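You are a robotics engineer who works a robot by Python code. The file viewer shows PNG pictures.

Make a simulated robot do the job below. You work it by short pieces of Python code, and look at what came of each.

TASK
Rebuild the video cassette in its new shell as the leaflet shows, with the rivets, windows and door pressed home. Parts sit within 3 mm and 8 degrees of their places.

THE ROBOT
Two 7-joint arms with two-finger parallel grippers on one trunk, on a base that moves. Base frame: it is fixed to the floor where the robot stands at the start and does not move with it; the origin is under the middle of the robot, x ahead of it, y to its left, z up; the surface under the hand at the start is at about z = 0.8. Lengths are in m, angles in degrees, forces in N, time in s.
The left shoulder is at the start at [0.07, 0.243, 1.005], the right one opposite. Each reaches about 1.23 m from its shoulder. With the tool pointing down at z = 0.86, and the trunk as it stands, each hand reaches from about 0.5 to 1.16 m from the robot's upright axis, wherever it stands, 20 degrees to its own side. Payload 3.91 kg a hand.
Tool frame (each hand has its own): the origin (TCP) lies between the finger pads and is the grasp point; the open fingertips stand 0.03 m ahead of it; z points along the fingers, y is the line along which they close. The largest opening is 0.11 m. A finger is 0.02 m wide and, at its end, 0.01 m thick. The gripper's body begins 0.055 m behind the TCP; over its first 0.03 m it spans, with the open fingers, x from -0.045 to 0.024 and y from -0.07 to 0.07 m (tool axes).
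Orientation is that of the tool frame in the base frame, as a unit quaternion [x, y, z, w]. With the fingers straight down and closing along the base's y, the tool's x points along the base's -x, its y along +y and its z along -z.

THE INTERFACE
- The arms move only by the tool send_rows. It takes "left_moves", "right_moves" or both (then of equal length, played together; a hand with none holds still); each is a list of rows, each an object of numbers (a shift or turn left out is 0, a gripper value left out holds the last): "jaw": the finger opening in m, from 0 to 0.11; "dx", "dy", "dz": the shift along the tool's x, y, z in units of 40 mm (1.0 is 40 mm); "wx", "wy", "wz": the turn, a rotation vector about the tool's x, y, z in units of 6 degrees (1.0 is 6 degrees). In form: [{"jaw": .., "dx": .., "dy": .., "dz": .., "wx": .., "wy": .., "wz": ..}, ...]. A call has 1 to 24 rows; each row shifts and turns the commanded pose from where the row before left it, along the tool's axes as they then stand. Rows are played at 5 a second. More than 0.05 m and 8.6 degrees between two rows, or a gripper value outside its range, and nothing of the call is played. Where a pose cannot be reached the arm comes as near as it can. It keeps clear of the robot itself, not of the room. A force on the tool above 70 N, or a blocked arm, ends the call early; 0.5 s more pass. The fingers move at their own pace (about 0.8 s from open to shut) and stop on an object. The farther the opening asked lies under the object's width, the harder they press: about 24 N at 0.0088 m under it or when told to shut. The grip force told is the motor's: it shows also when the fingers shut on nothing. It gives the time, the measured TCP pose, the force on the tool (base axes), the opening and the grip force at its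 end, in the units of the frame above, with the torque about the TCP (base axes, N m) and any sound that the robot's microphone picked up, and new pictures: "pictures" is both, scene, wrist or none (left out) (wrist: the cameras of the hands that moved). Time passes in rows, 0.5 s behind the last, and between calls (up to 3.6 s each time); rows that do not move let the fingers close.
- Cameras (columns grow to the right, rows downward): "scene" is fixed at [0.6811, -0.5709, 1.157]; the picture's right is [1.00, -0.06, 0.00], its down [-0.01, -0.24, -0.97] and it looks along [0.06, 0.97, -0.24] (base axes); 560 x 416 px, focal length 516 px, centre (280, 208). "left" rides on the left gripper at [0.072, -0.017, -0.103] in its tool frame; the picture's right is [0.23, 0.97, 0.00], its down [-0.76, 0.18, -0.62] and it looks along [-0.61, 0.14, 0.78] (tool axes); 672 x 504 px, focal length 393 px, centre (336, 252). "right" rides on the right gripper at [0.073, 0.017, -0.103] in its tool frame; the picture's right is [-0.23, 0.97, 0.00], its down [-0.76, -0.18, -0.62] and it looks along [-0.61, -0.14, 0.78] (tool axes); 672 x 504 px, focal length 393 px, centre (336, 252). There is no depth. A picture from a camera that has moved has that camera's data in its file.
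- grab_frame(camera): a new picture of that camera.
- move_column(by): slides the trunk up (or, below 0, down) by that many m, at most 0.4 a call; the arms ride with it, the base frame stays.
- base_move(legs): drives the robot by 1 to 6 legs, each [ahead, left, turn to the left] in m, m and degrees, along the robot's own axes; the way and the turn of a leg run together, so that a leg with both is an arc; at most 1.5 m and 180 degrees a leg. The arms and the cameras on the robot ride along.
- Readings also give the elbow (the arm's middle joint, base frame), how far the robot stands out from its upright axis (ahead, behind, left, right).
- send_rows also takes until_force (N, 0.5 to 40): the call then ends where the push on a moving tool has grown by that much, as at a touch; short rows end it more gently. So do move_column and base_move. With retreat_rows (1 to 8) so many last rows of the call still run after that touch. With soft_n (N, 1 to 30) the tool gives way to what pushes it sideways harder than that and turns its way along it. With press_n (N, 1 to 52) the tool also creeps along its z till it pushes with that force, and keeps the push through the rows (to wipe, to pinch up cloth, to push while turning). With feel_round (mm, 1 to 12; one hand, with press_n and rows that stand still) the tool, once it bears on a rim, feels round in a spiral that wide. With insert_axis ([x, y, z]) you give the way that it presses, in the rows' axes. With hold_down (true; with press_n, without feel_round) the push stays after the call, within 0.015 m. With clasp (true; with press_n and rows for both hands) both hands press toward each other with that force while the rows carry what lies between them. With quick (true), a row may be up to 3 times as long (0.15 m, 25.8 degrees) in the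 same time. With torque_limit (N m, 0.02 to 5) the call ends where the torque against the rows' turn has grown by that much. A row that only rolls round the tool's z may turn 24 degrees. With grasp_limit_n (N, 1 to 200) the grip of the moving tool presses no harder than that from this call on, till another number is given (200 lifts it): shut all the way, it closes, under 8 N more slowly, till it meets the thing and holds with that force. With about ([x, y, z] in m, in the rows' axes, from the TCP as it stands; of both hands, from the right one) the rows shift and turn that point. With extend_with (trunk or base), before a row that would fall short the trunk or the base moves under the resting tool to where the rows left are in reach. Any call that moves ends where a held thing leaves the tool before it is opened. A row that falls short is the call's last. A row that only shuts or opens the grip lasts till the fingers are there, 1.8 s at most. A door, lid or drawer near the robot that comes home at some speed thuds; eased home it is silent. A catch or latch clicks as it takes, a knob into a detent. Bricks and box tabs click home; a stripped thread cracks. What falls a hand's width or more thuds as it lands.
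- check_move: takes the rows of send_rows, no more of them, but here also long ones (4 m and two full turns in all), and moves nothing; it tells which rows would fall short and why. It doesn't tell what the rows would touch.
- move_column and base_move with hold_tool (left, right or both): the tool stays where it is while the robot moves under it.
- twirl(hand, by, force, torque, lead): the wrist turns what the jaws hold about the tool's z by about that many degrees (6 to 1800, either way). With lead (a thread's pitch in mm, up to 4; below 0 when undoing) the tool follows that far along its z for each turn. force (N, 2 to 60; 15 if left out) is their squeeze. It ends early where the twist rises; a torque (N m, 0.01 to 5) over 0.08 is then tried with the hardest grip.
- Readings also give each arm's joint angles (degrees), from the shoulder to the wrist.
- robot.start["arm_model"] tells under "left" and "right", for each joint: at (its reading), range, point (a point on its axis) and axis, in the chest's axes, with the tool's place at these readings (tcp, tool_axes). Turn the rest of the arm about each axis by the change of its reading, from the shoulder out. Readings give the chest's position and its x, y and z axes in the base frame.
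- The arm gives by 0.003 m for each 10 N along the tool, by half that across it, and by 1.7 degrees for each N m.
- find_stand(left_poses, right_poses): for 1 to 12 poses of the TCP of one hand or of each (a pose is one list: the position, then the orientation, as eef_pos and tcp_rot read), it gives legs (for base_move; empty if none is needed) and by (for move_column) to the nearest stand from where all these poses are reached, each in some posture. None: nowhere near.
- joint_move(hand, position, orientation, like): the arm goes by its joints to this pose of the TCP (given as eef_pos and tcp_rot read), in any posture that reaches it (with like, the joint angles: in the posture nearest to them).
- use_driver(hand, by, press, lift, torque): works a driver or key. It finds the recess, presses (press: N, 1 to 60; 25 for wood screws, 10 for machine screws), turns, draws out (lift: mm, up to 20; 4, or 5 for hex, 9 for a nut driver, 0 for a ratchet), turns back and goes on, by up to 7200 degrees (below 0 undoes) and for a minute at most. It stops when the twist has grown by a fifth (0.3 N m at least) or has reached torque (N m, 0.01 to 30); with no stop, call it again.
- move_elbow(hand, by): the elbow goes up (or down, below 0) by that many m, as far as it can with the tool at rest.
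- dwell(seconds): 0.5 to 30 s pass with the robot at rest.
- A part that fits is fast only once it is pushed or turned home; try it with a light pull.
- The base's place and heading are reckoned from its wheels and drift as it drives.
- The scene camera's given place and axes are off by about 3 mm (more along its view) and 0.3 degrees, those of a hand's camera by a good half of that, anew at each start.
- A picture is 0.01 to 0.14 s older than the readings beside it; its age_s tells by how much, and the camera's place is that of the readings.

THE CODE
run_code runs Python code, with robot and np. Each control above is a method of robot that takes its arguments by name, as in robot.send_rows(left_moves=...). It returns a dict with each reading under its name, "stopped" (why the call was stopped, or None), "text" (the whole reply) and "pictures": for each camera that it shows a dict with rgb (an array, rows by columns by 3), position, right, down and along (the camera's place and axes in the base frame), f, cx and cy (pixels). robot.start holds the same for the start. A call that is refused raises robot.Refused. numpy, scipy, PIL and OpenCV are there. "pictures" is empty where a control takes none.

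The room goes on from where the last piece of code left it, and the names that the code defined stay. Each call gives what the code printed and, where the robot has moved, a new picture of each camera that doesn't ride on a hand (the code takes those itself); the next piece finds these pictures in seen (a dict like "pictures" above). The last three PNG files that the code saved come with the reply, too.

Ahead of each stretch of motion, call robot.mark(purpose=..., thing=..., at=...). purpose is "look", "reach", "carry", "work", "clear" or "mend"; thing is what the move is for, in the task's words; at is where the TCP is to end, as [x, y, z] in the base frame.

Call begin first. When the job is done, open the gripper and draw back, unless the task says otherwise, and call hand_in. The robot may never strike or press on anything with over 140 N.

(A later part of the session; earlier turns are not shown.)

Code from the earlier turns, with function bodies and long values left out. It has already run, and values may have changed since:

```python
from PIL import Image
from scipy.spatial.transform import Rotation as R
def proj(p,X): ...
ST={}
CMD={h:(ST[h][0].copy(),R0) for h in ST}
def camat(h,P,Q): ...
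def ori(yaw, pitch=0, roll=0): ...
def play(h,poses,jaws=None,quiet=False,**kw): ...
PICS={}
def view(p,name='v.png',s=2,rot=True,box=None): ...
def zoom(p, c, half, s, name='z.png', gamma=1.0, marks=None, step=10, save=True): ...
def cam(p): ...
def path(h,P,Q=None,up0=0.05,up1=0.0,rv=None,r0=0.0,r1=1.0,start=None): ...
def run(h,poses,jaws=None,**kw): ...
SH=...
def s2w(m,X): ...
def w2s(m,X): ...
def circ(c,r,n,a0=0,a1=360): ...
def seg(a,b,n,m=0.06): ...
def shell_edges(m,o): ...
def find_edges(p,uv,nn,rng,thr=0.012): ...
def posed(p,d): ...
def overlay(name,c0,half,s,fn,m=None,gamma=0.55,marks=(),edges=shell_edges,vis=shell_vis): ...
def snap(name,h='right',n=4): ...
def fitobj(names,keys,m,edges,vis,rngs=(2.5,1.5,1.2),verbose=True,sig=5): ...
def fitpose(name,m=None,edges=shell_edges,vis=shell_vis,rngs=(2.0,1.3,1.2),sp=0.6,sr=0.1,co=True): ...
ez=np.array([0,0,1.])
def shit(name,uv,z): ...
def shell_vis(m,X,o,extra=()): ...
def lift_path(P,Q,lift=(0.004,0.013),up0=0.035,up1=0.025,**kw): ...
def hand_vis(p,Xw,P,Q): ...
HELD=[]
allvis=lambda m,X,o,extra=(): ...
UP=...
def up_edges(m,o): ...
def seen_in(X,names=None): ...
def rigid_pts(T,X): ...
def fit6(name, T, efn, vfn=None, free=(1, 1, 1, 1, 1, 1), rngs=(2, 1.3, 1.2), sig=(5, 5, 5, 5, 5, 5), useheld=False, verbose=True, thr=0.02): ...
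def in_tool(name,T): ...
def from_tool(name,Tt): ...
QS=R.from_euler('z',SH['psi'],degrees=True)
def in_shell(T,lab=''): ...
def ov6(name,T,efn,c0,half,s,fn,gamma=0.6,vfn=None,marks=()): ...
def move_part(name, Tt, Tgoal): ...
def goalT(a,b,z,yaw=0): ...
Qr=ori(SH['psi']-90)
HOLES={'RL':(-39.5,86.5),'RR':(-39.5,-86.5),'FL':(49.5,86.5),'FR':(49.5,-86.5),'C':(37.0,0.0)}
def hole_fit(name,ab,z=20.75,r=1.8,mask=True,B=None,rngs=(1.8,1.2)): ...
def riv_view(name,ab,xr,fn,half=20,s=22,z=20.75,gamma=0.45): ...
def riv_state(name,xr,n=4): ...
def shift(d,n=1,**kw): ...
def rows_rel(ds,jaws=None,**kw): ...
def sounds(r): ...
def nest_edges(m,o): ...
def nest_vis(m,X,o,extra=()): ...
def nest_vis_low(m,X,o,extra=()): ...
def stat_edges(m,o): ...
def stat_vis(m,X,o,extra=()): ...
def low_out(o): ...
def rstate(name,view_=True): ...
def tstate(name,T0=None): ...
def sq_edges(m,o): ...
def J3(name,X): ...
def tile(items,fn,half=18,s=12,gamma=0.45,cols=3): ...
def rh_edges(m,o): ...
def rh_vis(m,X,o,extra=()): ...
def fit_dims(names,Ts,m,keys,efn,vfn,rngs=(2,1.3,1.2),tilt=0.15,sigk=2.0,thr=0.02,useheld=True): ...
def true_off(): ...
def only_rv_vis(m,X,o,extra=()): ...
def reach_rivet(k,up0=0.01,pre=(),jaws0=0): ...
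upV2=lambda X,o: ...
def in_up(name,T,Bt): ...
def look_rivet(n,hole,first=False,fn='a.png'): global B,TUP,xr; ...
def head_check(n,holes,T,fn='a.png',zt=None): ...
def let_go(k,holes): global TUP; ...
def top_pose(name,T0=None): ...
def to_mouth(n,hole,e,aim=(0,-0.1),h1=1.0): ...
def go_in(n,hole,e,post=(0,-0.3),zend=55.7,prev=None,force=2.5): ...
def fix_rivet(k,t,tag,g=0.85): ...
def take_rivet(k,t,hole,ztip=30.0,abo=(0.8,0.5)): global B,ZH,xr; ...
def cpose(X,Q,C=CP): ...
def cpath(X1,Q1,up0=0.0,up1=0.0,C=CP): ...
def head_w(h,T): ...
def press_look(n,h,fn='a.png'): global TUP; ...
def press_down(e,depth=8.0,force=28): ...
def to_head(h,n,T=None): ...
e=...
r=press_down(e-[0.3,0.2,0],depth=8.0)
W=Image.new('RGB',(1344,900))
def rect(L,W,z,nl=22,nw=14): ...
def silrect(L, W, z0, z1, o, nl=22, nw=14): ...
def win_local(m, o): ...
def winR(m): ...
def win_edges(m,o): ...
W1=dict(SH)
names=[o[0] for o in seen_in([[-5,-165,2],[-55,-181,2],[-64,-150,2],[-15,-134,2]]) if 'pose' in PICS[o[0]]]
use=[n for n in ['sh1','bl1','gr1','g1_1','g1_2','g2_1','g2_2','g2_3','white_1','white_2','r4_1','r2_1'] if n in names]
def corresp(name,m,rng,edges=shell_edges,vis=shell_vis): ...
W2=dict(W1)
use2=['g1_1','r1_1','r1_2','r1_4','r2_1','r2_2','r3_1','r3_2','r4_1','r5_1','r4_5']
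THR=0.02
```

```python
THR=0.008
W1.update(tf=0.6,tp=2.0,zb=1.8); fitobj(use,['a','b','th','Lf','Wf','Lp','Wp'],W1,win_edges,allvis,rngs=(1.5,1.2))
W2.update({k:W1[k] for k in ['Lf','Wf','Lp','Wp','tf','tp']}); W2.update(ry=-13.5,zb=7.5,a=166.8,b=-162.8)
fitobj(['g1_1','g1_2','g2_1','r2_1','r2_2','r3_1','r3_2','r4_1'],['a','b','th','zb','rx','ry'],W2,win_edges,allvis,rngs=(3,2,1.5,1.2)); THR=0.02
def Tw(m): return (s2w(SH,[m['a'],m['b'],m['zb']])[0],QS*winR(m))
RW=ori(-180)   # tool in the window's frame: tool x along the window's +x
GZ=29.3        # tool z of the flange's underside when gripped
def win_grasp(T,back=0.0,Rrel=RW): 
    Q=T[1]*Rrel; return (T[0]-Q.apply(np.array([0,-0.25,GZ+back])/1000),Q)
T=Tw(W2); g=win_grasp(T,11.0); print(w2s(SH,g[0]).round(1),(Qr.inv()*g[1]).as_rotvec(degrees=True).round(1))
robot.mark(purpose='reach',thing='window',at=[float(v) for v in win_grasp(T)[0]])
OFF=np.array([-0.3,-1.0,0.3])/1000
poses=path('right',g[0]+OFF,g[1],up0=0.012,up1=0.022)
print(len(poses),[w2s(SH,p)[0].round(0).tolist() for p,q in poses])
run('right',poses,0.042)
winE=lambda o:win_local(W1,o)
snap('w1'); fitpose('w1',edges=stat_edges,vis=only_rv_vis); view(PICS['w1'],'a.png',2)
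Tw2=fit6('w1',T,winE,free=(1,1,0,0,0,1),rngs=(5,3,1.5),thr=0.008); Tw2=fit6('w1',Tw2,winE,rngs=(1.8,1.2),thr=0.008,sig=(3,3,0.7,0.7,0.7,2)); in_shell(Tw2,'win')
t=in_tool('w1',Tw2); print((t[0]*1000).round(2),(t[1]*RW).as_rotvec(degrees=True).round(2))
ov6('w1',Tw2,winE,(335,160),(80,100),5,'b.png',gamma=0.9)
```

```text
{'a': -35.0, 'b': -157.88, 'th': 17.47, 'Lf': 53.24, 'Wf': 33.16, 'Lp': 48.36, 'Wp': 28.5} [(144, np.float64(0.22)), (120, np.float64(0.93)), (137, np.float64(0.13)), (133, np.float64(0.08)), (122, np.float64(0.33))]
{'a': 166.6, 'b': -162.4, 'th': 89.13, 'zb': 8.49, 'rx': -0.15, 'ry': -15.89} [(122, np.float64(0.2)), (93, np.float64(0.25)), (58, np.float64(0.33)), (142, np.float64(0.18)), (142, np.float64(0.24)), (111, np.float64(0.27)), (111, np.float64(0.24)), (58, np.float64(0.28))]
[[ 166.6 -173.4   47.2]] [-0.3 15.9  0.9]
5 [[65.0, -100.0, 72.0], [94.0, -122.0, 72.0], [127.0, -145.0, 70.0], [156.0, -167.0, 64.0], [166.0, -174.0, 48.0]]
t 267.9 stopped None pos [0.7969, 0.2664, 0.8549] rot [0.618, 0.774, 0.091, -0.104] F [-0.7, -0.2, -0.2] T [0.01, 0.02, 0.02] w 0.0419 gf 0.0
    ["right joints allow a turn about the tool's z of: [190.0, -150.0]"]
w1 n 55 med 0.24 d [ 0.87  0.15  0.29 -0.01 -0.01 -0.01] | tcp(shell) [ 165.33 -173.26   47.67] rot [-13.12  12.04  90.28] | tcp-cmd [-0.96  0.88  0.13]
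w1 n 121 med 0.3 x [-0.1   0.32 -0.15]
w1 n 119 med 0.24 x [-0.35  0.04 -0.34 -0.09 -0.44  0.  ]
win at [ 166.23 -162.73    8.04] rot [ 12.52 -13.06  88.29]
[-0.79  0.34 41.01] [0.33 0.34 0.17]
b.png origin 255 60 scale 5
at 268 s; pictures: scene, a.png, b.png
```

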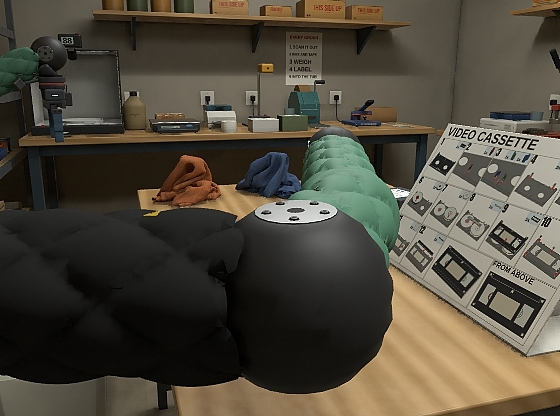

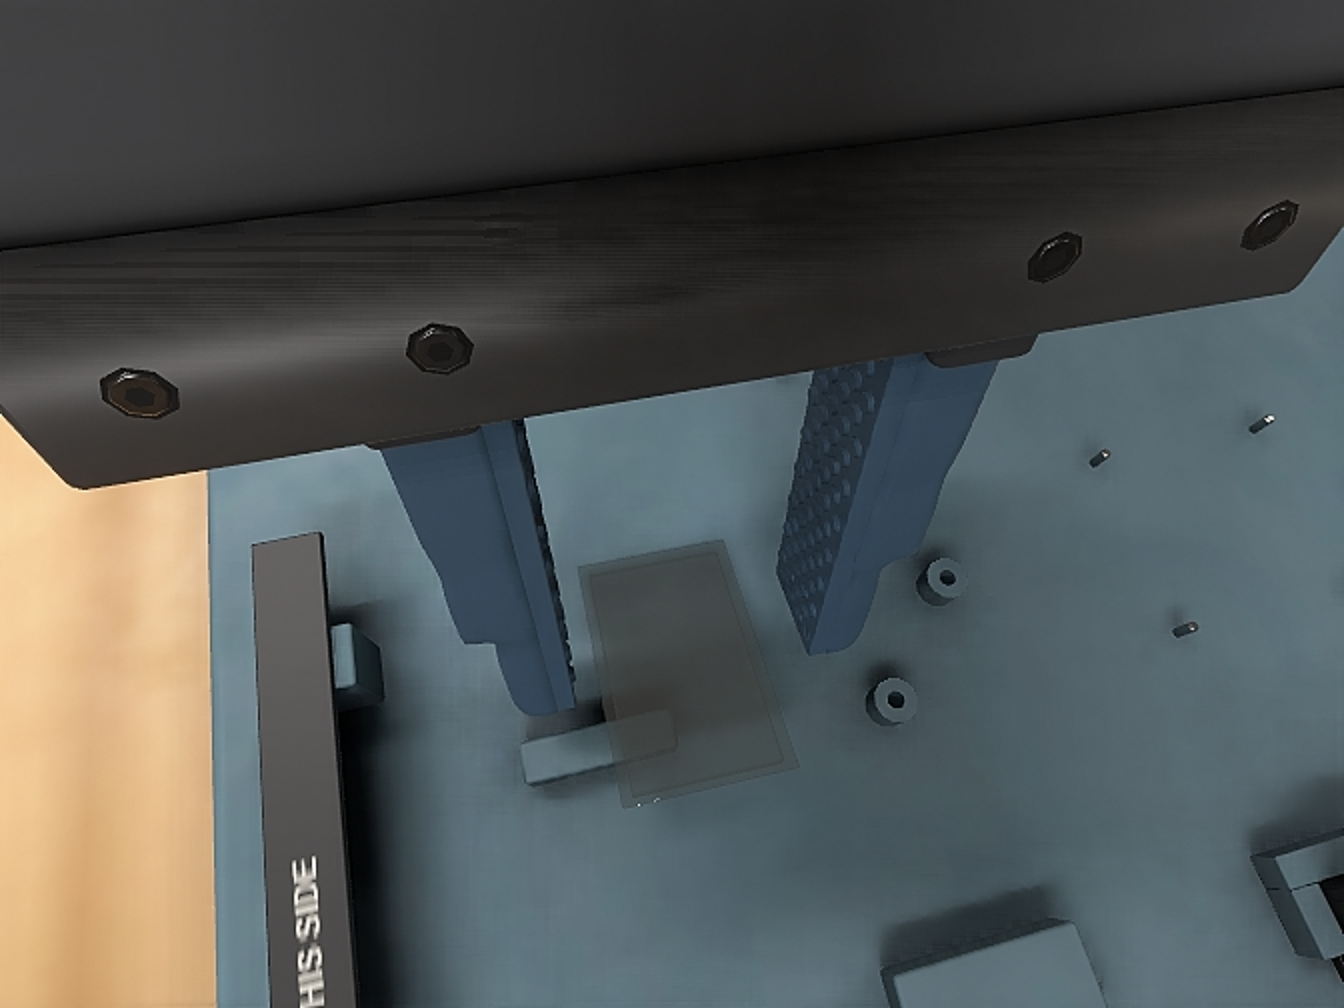

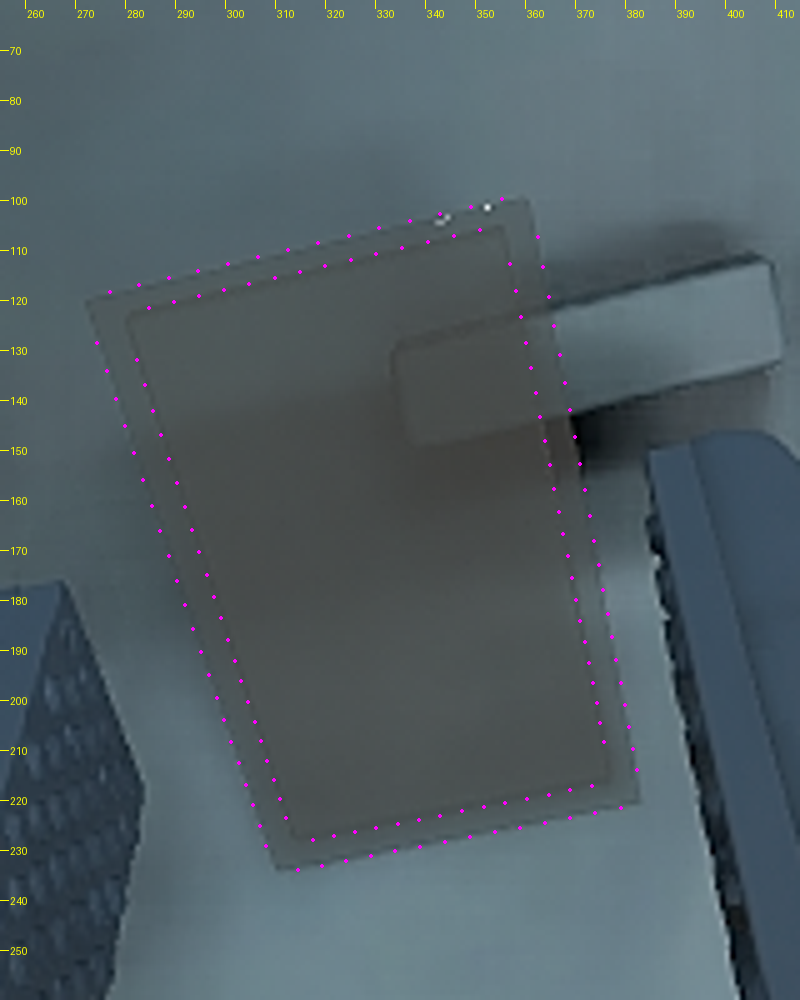

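```python
for uv in [(337,149),(411,132)]:
    X=s2w(SH,shit('w1',uv,8.0))[0]; print('block edge in window frame',(Tw2[1].inv().apply(X-Tw2[0])*1000).round(1))
def to_pose(name,Pt,Qt):
    p=PICS[name]; P,Q=p['pose']; Pc,Qc=p['cmd']; return (Pc+(Pt-P),(Qt*Q.inv())*Qc)
poses=[to_pose('w1',*win_grasp(Tw2,b)) for b in (7,3.5,1.2,0)]
r=play('right',poses,[0.039]*4,until_force=2.5)
def win_state(n,T0,stat=True,sig=(3,3,0.7,0.5,0.5,2),rngs=(3,1.8,1.2),Rrel=RW,fn='b.png',thr=0.008):
    T=fit6(n,T0,winE,rngs=rngs,thr=thr,sig=sig); in_shell(T,'win'); t=in_tool(n,T); print('  in tool',(t[0]*1000).round(2),(t[1]*Rrel).as_rotvec(degrees=True).round(2))
    ov6(n,T,winE,(335,170),(80,100),5,fn,gamma=0.8); return T,t
snap('w2'); fitpose('w2',edges=stat_edges,vis=only_rv_vis); Tw2b,t=win_state('w2',Tw2)
```

```text
block edge in window frame [ 8.9 -3.9 -2.7]
block edge in window frame [  9.1 -32.9  -2.8]
t 268.9 stopped None pos [0.7998, 0.2702, 0.844] rot [0.618, 0.773, 0.089, -0.111] F [0.4, -0.4, 1.0] T [0.01, 0.01, 0.01] w 0.0395 gf 0.0
    ["right joints allow a turn about the tool's z of: [190.0, -150.0]"]
w2 n 73 med 0.2 d [-0.54 -0.89  0.82 -0.02  0.03  0.  ] | tcp(shell) [ 167.25 -171.55   37.41] rot [-12.94  12.86  90.35] | tcp-cmd [0.17 0.56 1.39]
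w2 n 120 med 0.24 x [-0.06 -0.19  0.15  0.06  0.14 -0.03]
win at [ 166.42 -162.83    8.17] rot [ 12.46 -12.9   88.28]
  in tool [ 0.09 -0.94 30.51] [-0.23 -0.2   0.01]
b.png origin 255 70 scale 5
at 269 s; pictures: scene, b.png
```

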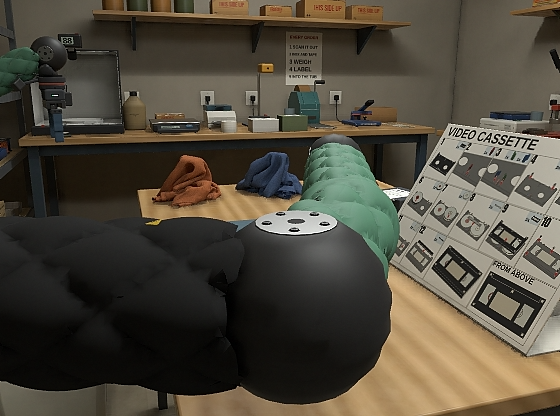

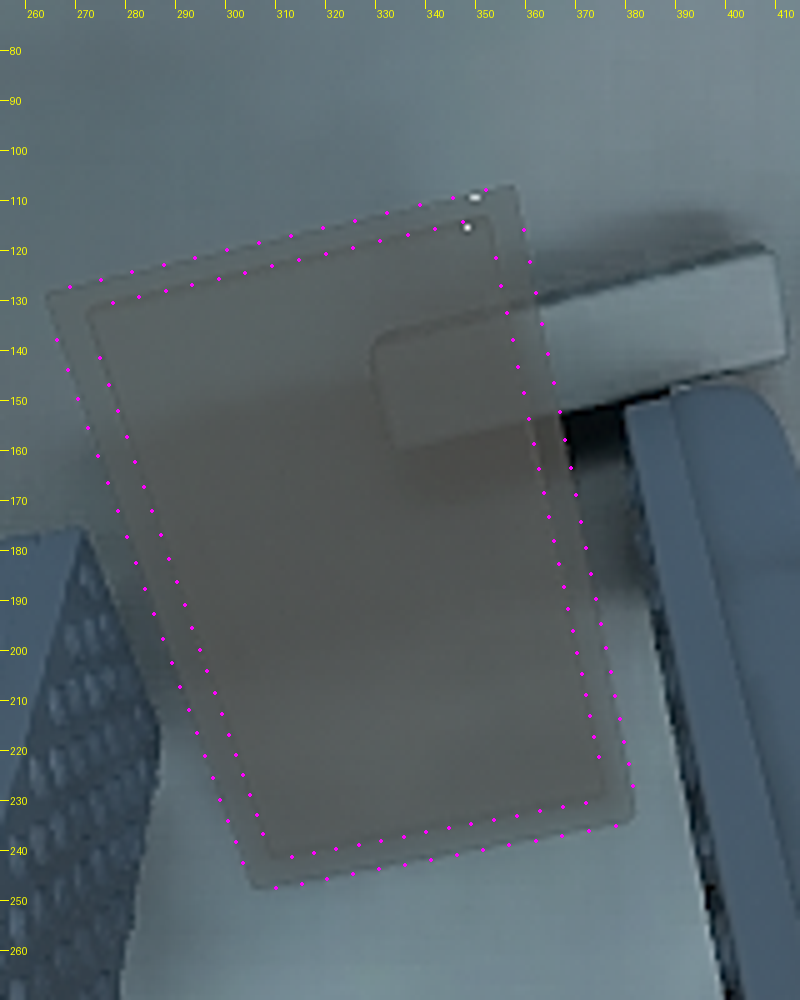

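```python
def rows_tool(ds,jaws=None,**kw):
    Pc,Qc=CMD['right']; return play('right',[(Pc+Qc.apply(np.array(d)/1000),Qc) for d in ds],jaws,**kw)
d=(-0.3,-0.6,1.4); r=rows_tool([d,d],[None,0.02],grasp_limit_n=10)
snap('w3'); fitpose('w3',edges=stat_edges,vis=only_rv_vis); Tw3,t=win_state('w3',Tw2b)
```

```text
t 270.4 stopped None pos [0.7987, 0.2681, 0.8428] rot [0.618, 0.774, 0.087, -0.109] F [1.2, -0.2, 1.7] T [0.03, -0.03, -0.03] w 0.0324 gf 8.7
    ["right joints allow a turn about the tool's z of: [190.0, -150.0]"]
w3 n 81 med 0.16 d [ 0.66  0.63 -0.09  0.   -0.01 -0.04] | tcp(shell) [ 166.75 -171.77   35.36] rot [-12.76  12.7   90.39] | tcp-cmd [0.35 0.26 0.76]
w3 n 72 med 0.36 x [ 0.18 -0.3   0.48 -0.02  0.37 -0.33]
win at [ 166.72 -162.8     8.68] rot [ 12.18 -12.58  87.98]
  in tool [ 1.18 -0.14 28.12] [-0.26 -0.35  0.31]
b.png origin 255 70 scale 5
at 270 s; pictures: scene, b.png
```

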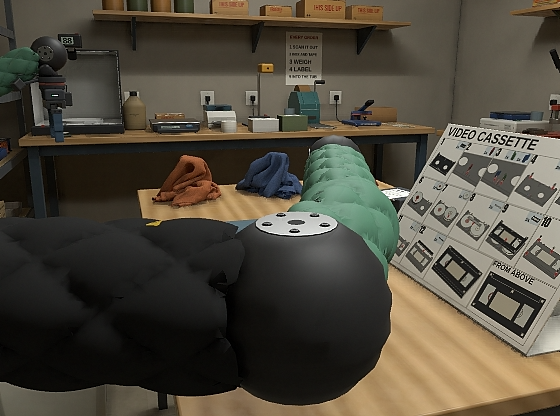

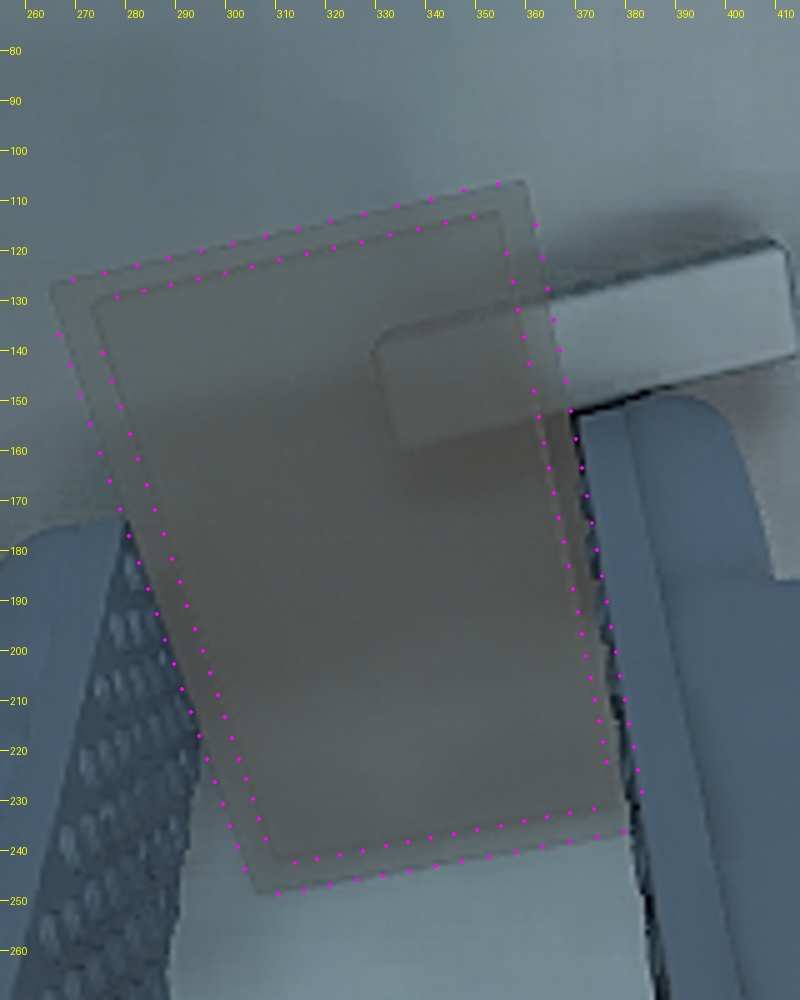

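```python
Tt=(np.array([0.9,-0.2,28.5])/1000,t[1])
Q0=ori(SH['psi']); TUP=goalT(0.6,1.3,12.85,0.0)
def win_goal(side,h,T=None,yaw=180):
    T=T or TUP; return (rigid_pts(T,np.array([[0.16,side*64.15,12.0+h]]))[0],T[1]*R.from_euler('z',yaw,degrees=True))
G=win_goal(1,8.5); Pt=G[0]-Q0.apply(Tt[0])
robot.mark(purpose='carry',thing='window',at=[float(v) for v in Pt-ez*0.0065])
HELD[:]=[((-27,-17.5,27),(28.5,17,31))]
poses=lift_path(Pt+OFF,Q0,lift=(0.004,0.014),up0=0.04,up1=0.025,r0=0.03,r1=0.92)
print(len(poses),[w2s(SH,p)[0].round(0).tolist() for p,q in poses]); run('right',poses); YAW=0
snap('w4'); view(PICS['w4'],'a.png',2); TUP=top_pose('w4')
Tw4,Tt=win_state('w4',from_tool('w4',Tt),sig=(1,1,0.7,0.7,0.7,1),rngs=(2.2,1.5,1.2))
```

```text
18 [[166.0, -172.0, 39.0], [166.0, -172.0, 49.0], [166.0, -171.0, 59.0], [162.0, -165.0, 71.0], [152.0, -152.0, 78.0], [141.0, -136.0, 81.0], [128.0, -117.0, 83.0], [115.0, -98.0, 85.0], [101.0, -78.0, 85.0], [86.0, -57.0, 86.0], [72.0, -36.0, 86.0], [58.0, -16.0, 85.0], [44.0, 3.0, 85.0], [31.0, 21.0, 84.0], [20.0, 38.0, 82.0], [10.0, 52.0, 79.0], [3.0, 63.0, 72.0], [1.0, 65.0, 62.0]]
t 274.4 stopped None pos [0.5828, 0.4621, 0.8683] rot [-0.118, 0.993, -0.003, 0.003] F [-0.1, 0.1, 0.6] T [0.03, 0.02, -0.03] w 0.0324 gf 9.0
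    ["right joints allow a turn about the tool's z of: [260.0, -80.0]"]
w4 n 12 med 0.13 d [ 0.12 -0.03  0.04 -0.   -0.    0.  ] | tcp(shell) [ 1.12 66.29 60.91] rot [ 0.39 -0.29  0.28] | tcp-cmd [-0.38  1.49 -1.24]
w4 n 187 med 0.3 x [-0.25 -0.14 -0.35  0.25]
  upper at [ 0.35  1.16 12.45] rot [0.   0.   0.25]
w4 n 69 med 0.37 x [ 0.2  -0.14  0.07 -0.08  0.19 -0.12]
win at [ 0.16 66.04 32.48] rot [ -1.32   0.08 179.28]
  in tool [ 1.1  -0.06 28.43] [-0.34 -0.55  0.44]
b.png origin 255 70 scale 5
at 274 s; pictures: scene, a.png, b.png
```

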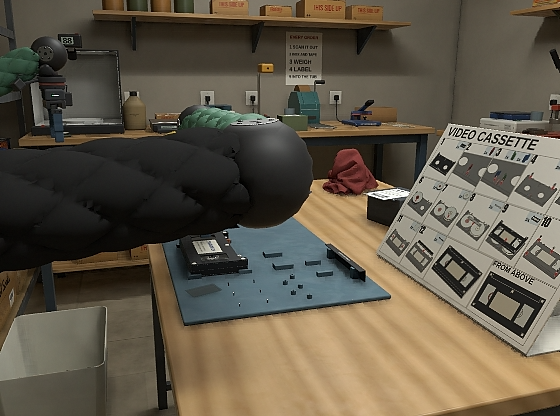

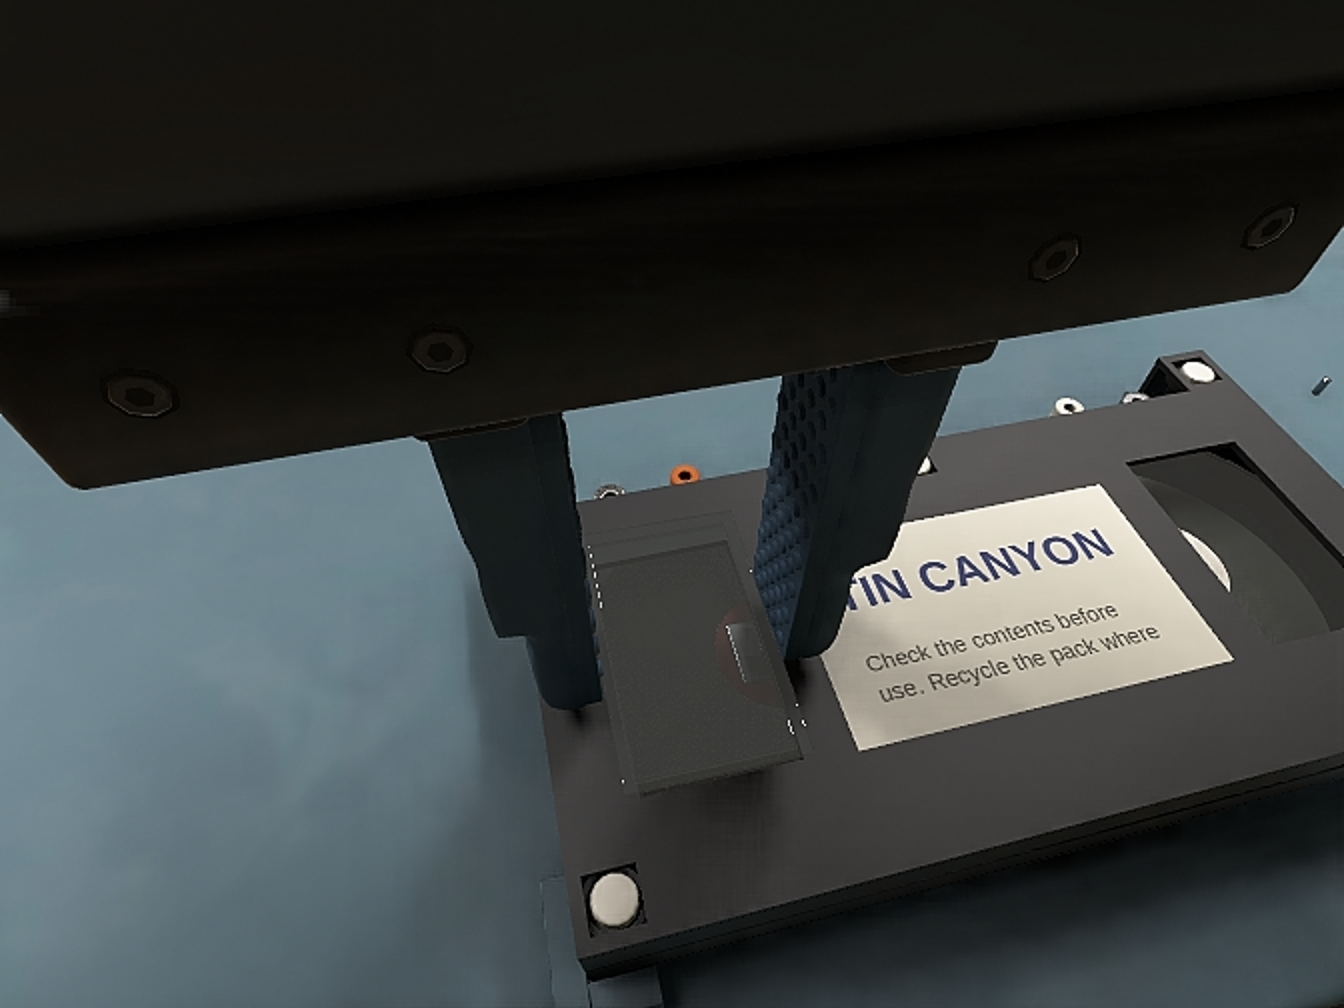

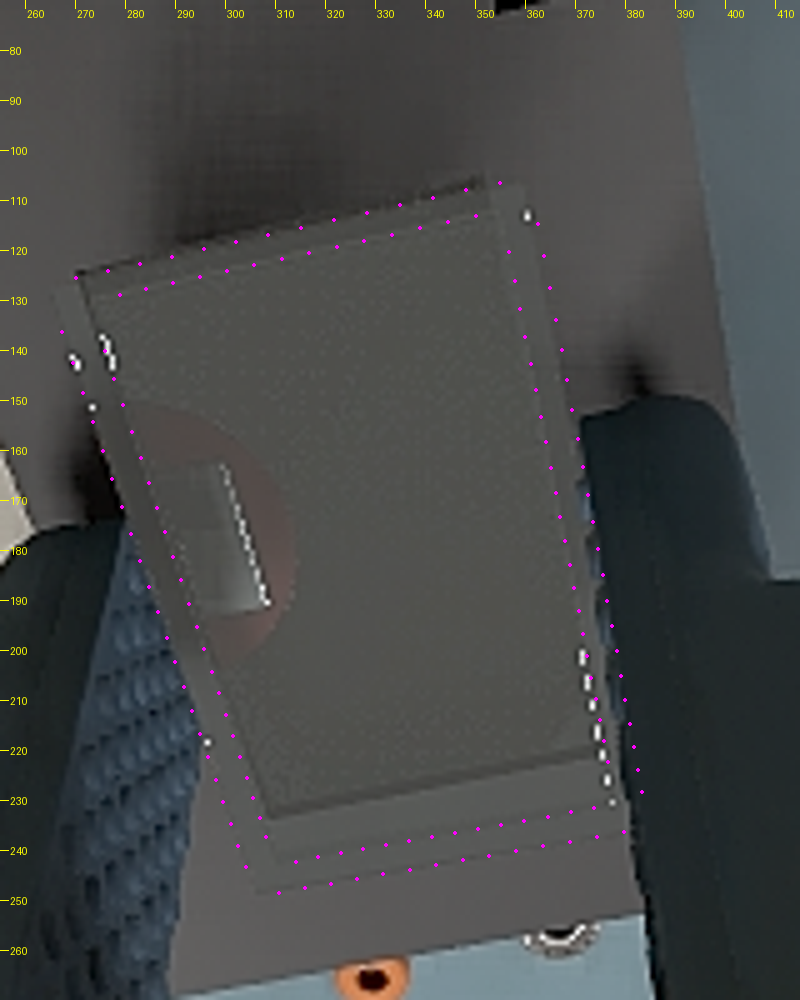

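```python
def topE(o):
    E=[up_edges(UP,o)]+[circ(HOLES[h]+(11.95,),3.8,20) for h in HOLES]
    return np.vstack([e[0] for e in E]),np.vstack([e[1] for e in E])
topV=lambda X,o:X[:,2]>11
def cas_pose(n,T0=None,useheld=True):
    p=PICS[n]; p['d']=np.zeros(6); p['pose']=posed(p,p['d']); T0=T0 or TUP
    c,rv=w2s(SH,T0[0])[0],(QS.inv()*T0[1]).as_rotvec(degrees=True); T=goalT(c[0],c[1],12.8,rv[2])
    T=fit6(n,T,topE,topV,free=(1,1,1,0,0,1),rngs=(4,2.5,1.5),useheld=useheld,sig=(5,5,1,1,1,2),verbose=False)
    T=fit6(n,T,topE,topV,rngs=(1.5,1.2),useheld=useheld,sig=(5,5,1,0.2,0.2,2)); in_shell(T,'  cassette'); return T
def rel_open(n,T,Tt,side):
    Tw_=from_tool(n,Tt); c=T[1].inv().apply(Tw_[0]-T[0])*1000-[0.16,side*64.15,12.0]; rv=(T[1].inv()*Tw_[1]*R.from_euler('z',180,degrees=True)).as_rotvec(degrees=True)
    print('  window - seat',c.round(2),'rot',rv.round(2)); return c,rv
TUP=cas_pose('w4'); rel_open('w4',TUP,Tt,1)
ov6('w4',TUP,topE,(300,160),(150,125),4,'a.png',gamma=0.6,vfn=topV)
```

```text
w4 n 231 med 0.28 x [-0.37  0.2   0.56  0.23  0.09  0.13]
  cassette at [ 0.18  1.02 12.65] rot [0.23 0.1  0.3 ]
  window - seat [0.01 1.   7.53] rot [-0.28 -0.94 -1.01]
a.png origin 150 35 scale 4
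at 274 s; pictures: a.png
```

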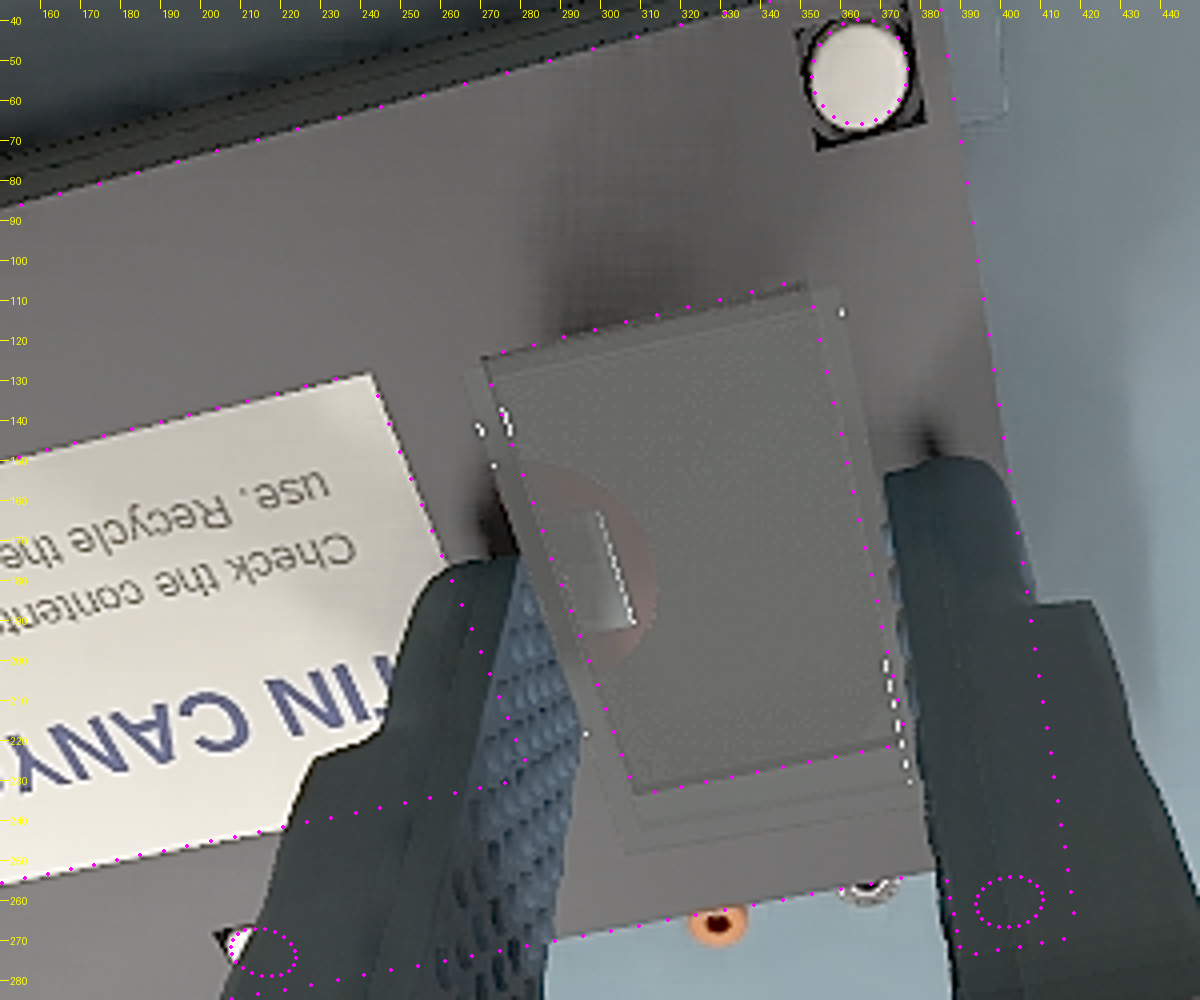

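```python
Tt=(np.array([1.05,-0.15,28.45])/1000,R.from_rotvec(np.radians([-0.1,-0.35,0.15]))*RW.inv())
print((Tt[1]*RW).as_rotvec(degrees=True))
poses=[move_part('w4',Tt,win_goal(1,h)) for h in (5.2,3.6,2.7,2.0,1.5)]
r=play('right',poses,until_force=2.0)
snap('w5'); TUP=cas_pose('w5'); c,rv=rel_open('w5',TUP,Tt,1)
cc=cam(PICS['w5']); Tn=from_tool('w5',Tt); o=Tn[1].inv().apply(cc['position']-Tn[0])*1000
ov6('w5',TUP,topE,(325,175),(70,85),6,'a.png',gamma=0.6,vfn=topV,marks=[(proj(cc,rigid_pts(Tn,winE(o)[0])),(0,255,0))])
```

```text
[-0.1  -0.35  0.15]
t 275.6 stopped None pos [0.5824, 0.4602, 0.8627] rot [-0.126, 0.992, 0.003, -0.005] F [0.3, -1.0, -0.1] T [0.0, -0.04, 0.02] w 0.0324 gf 9.5
    ["right joints allow a turn about the tool's z of: [260.0, -80.0]"]
w5 n 205 med 0.29 x [-0.36  0.16  0.58  0.24  0.17  0.14]
  cassette at [-0.08  1.33 12.66] rot [0.24 0.17 0.38]
  window - seat [-0.25 -0.31  2.7 ] rot [0.21 0.1  0.16]
a.png origin 255 90 scale 6
at 276 s; pictures: scene, a.png
```

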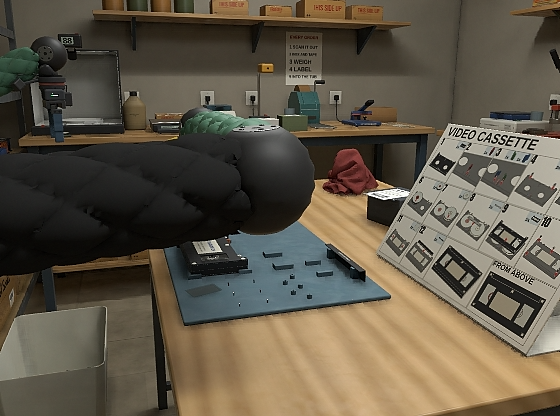

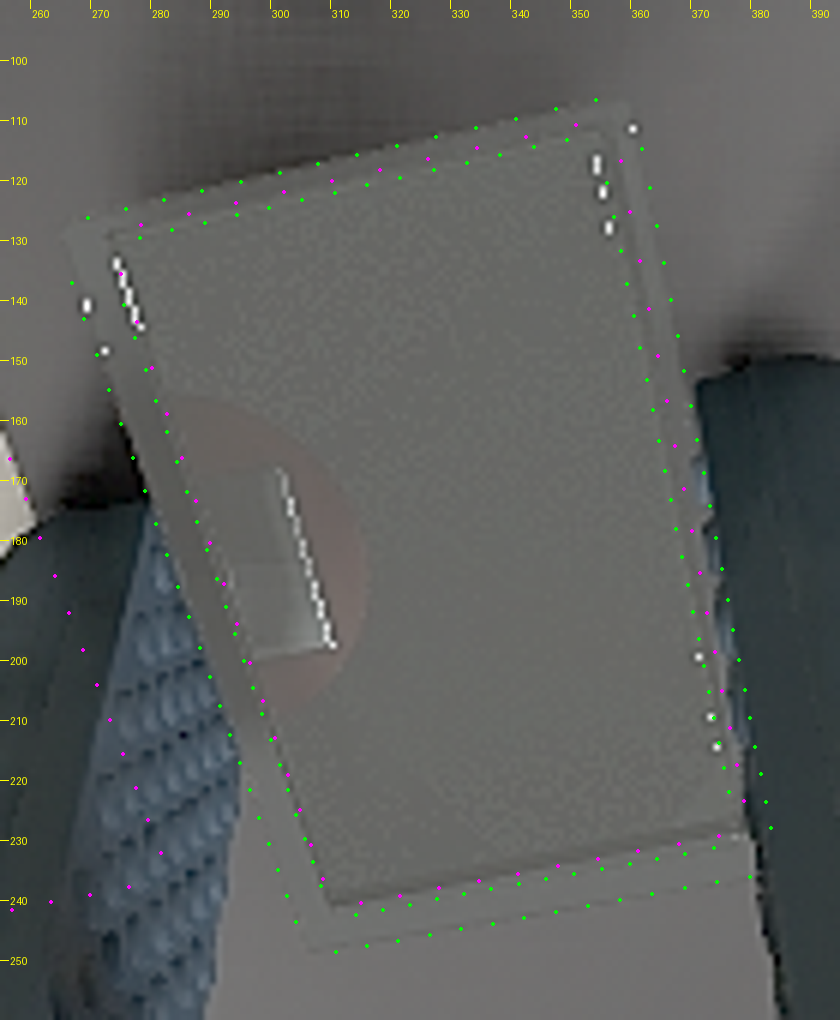

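```python
d=(0.15,0.2,-0.6); r=rows_rel([d,d,(0.15,0.2,4.5)],[None,0.039,None],grasp_limit_n=200); HELD[:]=[]; print(sounds(r))
def seat_check(n,side,fn='a.png',yaw=180):
    global TUP
    snap(n,n=8); TUP=cas_pose(n); G=win_goal(side,0,yaw=yaw)
    T=fit6(n,G,winE,free=(1,1,0,0,0,1),rngs=(2.5,1.5,1.2),thr=0.006); 
    T2=fit6(n,T,winE,rngs=(1.5,1.2),thr=0.006,sig=(2,2,1,2,2,2))
    cc=cam(PICS[n]); ov6(n,G,winE,proj(cc,G[0][None])[0]-[0,3],(70,85),6,fn,gamma=0.6); return T2
Tq=seat_check('w6',1)
```

```text
t 276.7 stopped None pos [0.5828, 0.461, 0.8676] rot [-0.126, 0.992, 0.001, -0.003] F [1.0, -0.1, -0.8] T [-0.02, -0.04, -0.01] w 0.0395 gf 0.0
    ["right joints allow a turn about the tool's z of: [260.0, -80.0]"]
[]
w6 n 248 med 0.24 x [ 0.02 -0.01 -0.01  0.22 -0.02  0.08]
  cassette at [ 0.32  2.02 13.88] rot [ 0.22 -0.02  0.2 ]
w6 n 116 med 0.36 x [-0.53  0.42 -0.44]
w6 n 121 med 0.31 x [ 0.07 -0.03  0.13 -0.02  0.68  0.2 ]
a.png origin 260 90 scale 6
at 277 s; pictures: scene, a.png
```

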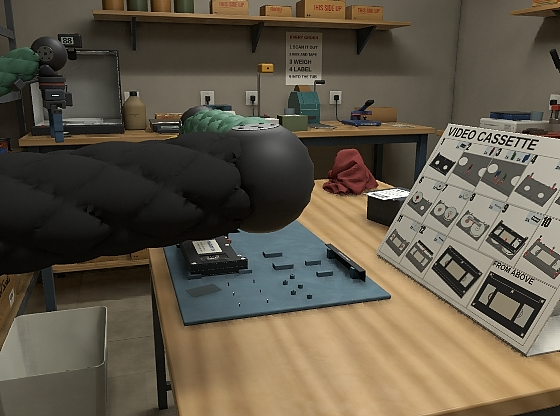

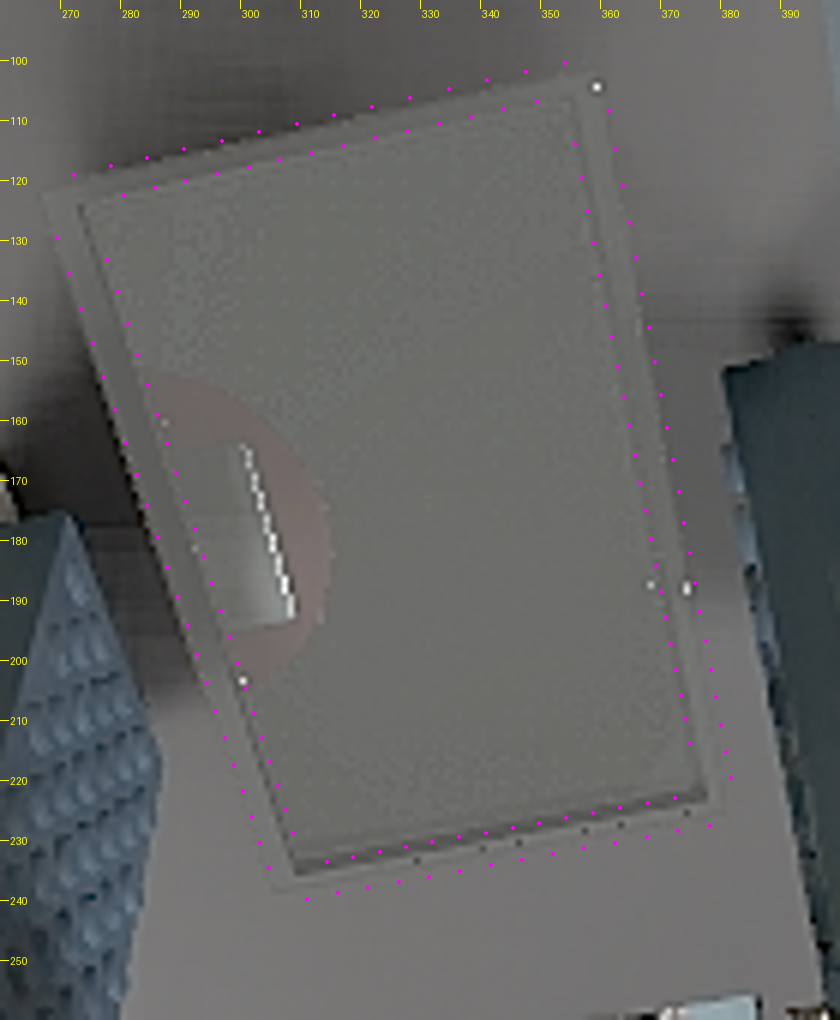

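```python
def press_flat(n,X,Ct=(0,0,30.5),depth=7.0,force=26,jaw=0.0):
    P,Q=PICS[n]['pose']; d=QS.inv().apply(np.array(X)-(P+Q.apply(np.array(Ct)/1000)))*1000; h=-d[2]; print('to go',d.round(2))
    zs=[0.2*h,0.4*h,0.6*h,h-0.3,h+1.7,h+3.7,h+5.4,h+depth]
    z0=ST['right'][0].copy(); r=rows_rel([(d[0],d[1],-z) for z in zs],[jaw]*len(zs),until_force=force); print('sounds',sounds(r),'went',((ST['right'][0]-z0)*1000).round(1)); return r
X=win_goal(1,0.6)[0]; robot.mark(purpose='work',thing='window',at=[float(v) for v in X+ez*0.0305])
r=press_flat('w6',X)
snap('w7'); view(PICS['w7'],'a.png',2)
```

```text
to go [-1.15 -0.15 -3.51]
t 278.6 stopped None pos [0.5817, 0.4605, 0.8636] rot [-0.125, 0.992, 0.003, -0.004] F [-1.4, -2.3, 15.3] T [-0.07, -0.06, -0.01] w 0.0 gf 17.7
    ["right joints allow a turn about the tool's z of: [260.0, -80.0]", 'heard: snap']
sounds ['heard: snap'] went [-1.1 -0.5 -4. ]
at 279 s; pictures: scene, a.png
```

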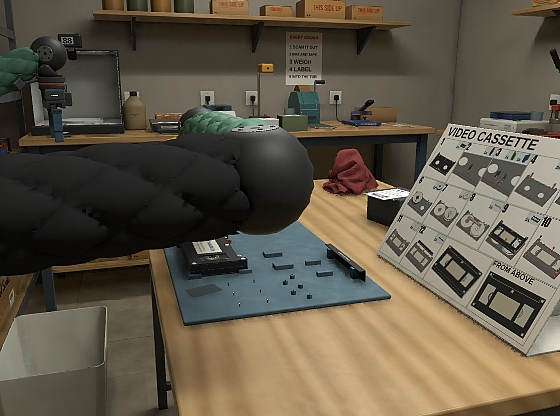

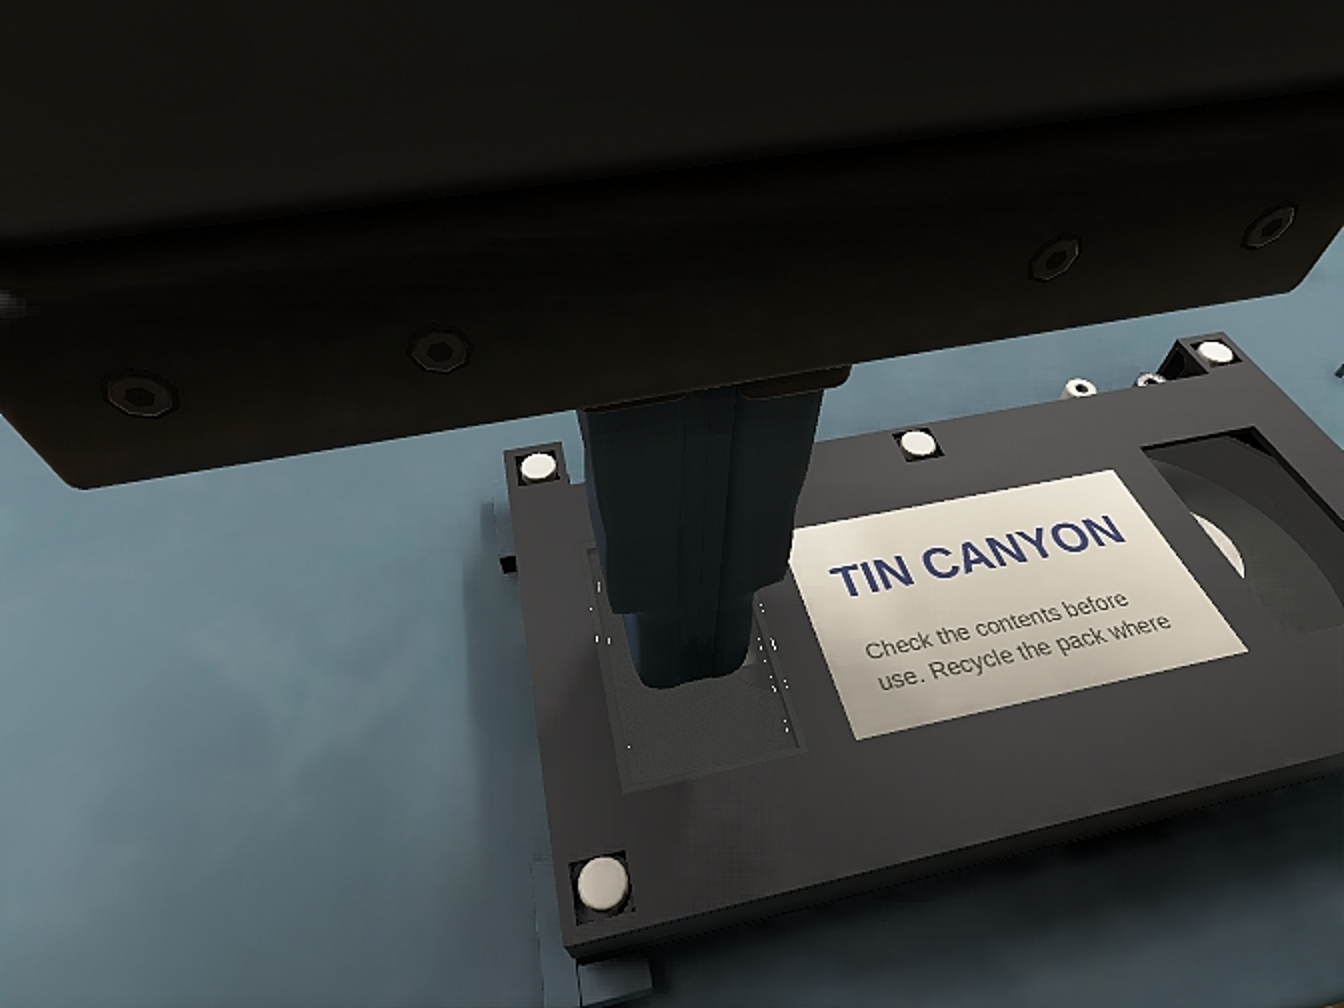

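```python
W1f=dict(W1); W1f['th']=W1['th']+180; T=Tw(W1f); g=win_grasp(T,11.0); print(w2s(SH,g[0]).round(1),(ori(SH['psi']).inv()*g[1]).as_rotvec(degrees=True).round(1))
robot.mark(purpose='reach',thing='window',at=[float(v) for v in win_grasp(T)[0]])
OFF=np.array([0.0,-0.8,0.8])/1000
poses=lift_path(g[0]+OFF,g[1],lift=(0.007,0.016),up0=0.012,up1=0.04)
print(len(poses),[w2s(SH,p)[0].round(0).tolist() for p,q in poses])
run('right',poses,[None]+[0.041]*(len(poses)-1))
snap('x1'); p=PICS['x1']; p['d']=np.zeros(6); p['pose']=posed(p,p['d']); view(p,'a.png',2)
Tx=fit6('x1',T,winE,free=(1,1,0,0,0,1),rngs=(6,3,1.5),thr=0.008); Tx,t=win_state('x1',Tx,sig=(3,3,0.8,0.15,0.15,2),rngs=(1.8,1.2))
```

```text
[[ -35.1 -157.6   42.1]] [  0.    0.  -17.5]
10 [[0.0, 64.0, 57.0], [0.0, 64.0, 66.0], [-2.0, 48.0, 75.0], [-7.0, 19.0, 77.0], [-12.0, -16.0, 79.0], [-19.0, -55.0, 79.0], [-25.0, -94.0, 78.0], [-31.0, -129.0, 74.0], [-35.0, -155.0, 62.0], [-35.0, -158.0, 43.0]]
t 281.0 stopped None pos [0.5981, 0.2341, 0.8496] rot [-0.268, 0.963, -0.002, 0.003] F [-0.5, 1.0, 0.5] T [-0.01, -0.03, 0.03] w 0.0405 gf 0.0
    ["right joints allow a turn about the tool's z of: [280.0, -60.0]"]
x1 n 109 med 0.33 x [ 1.18 -0.02  0.15]
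x1 n 113 med 0.41 x [-0.38  0.11 -0.56 -0.   -0.02  0.17]
win at [ -35.74 -158.2     1.24] rot [  -0.03   -0.   -162.21]
  in tool [-1.34  0.53 40.97] [-0.38  0.19 -0.47]
b.png origin 255 70 scale 5
at 281 s; pictures: scene, a.png, b.png
```

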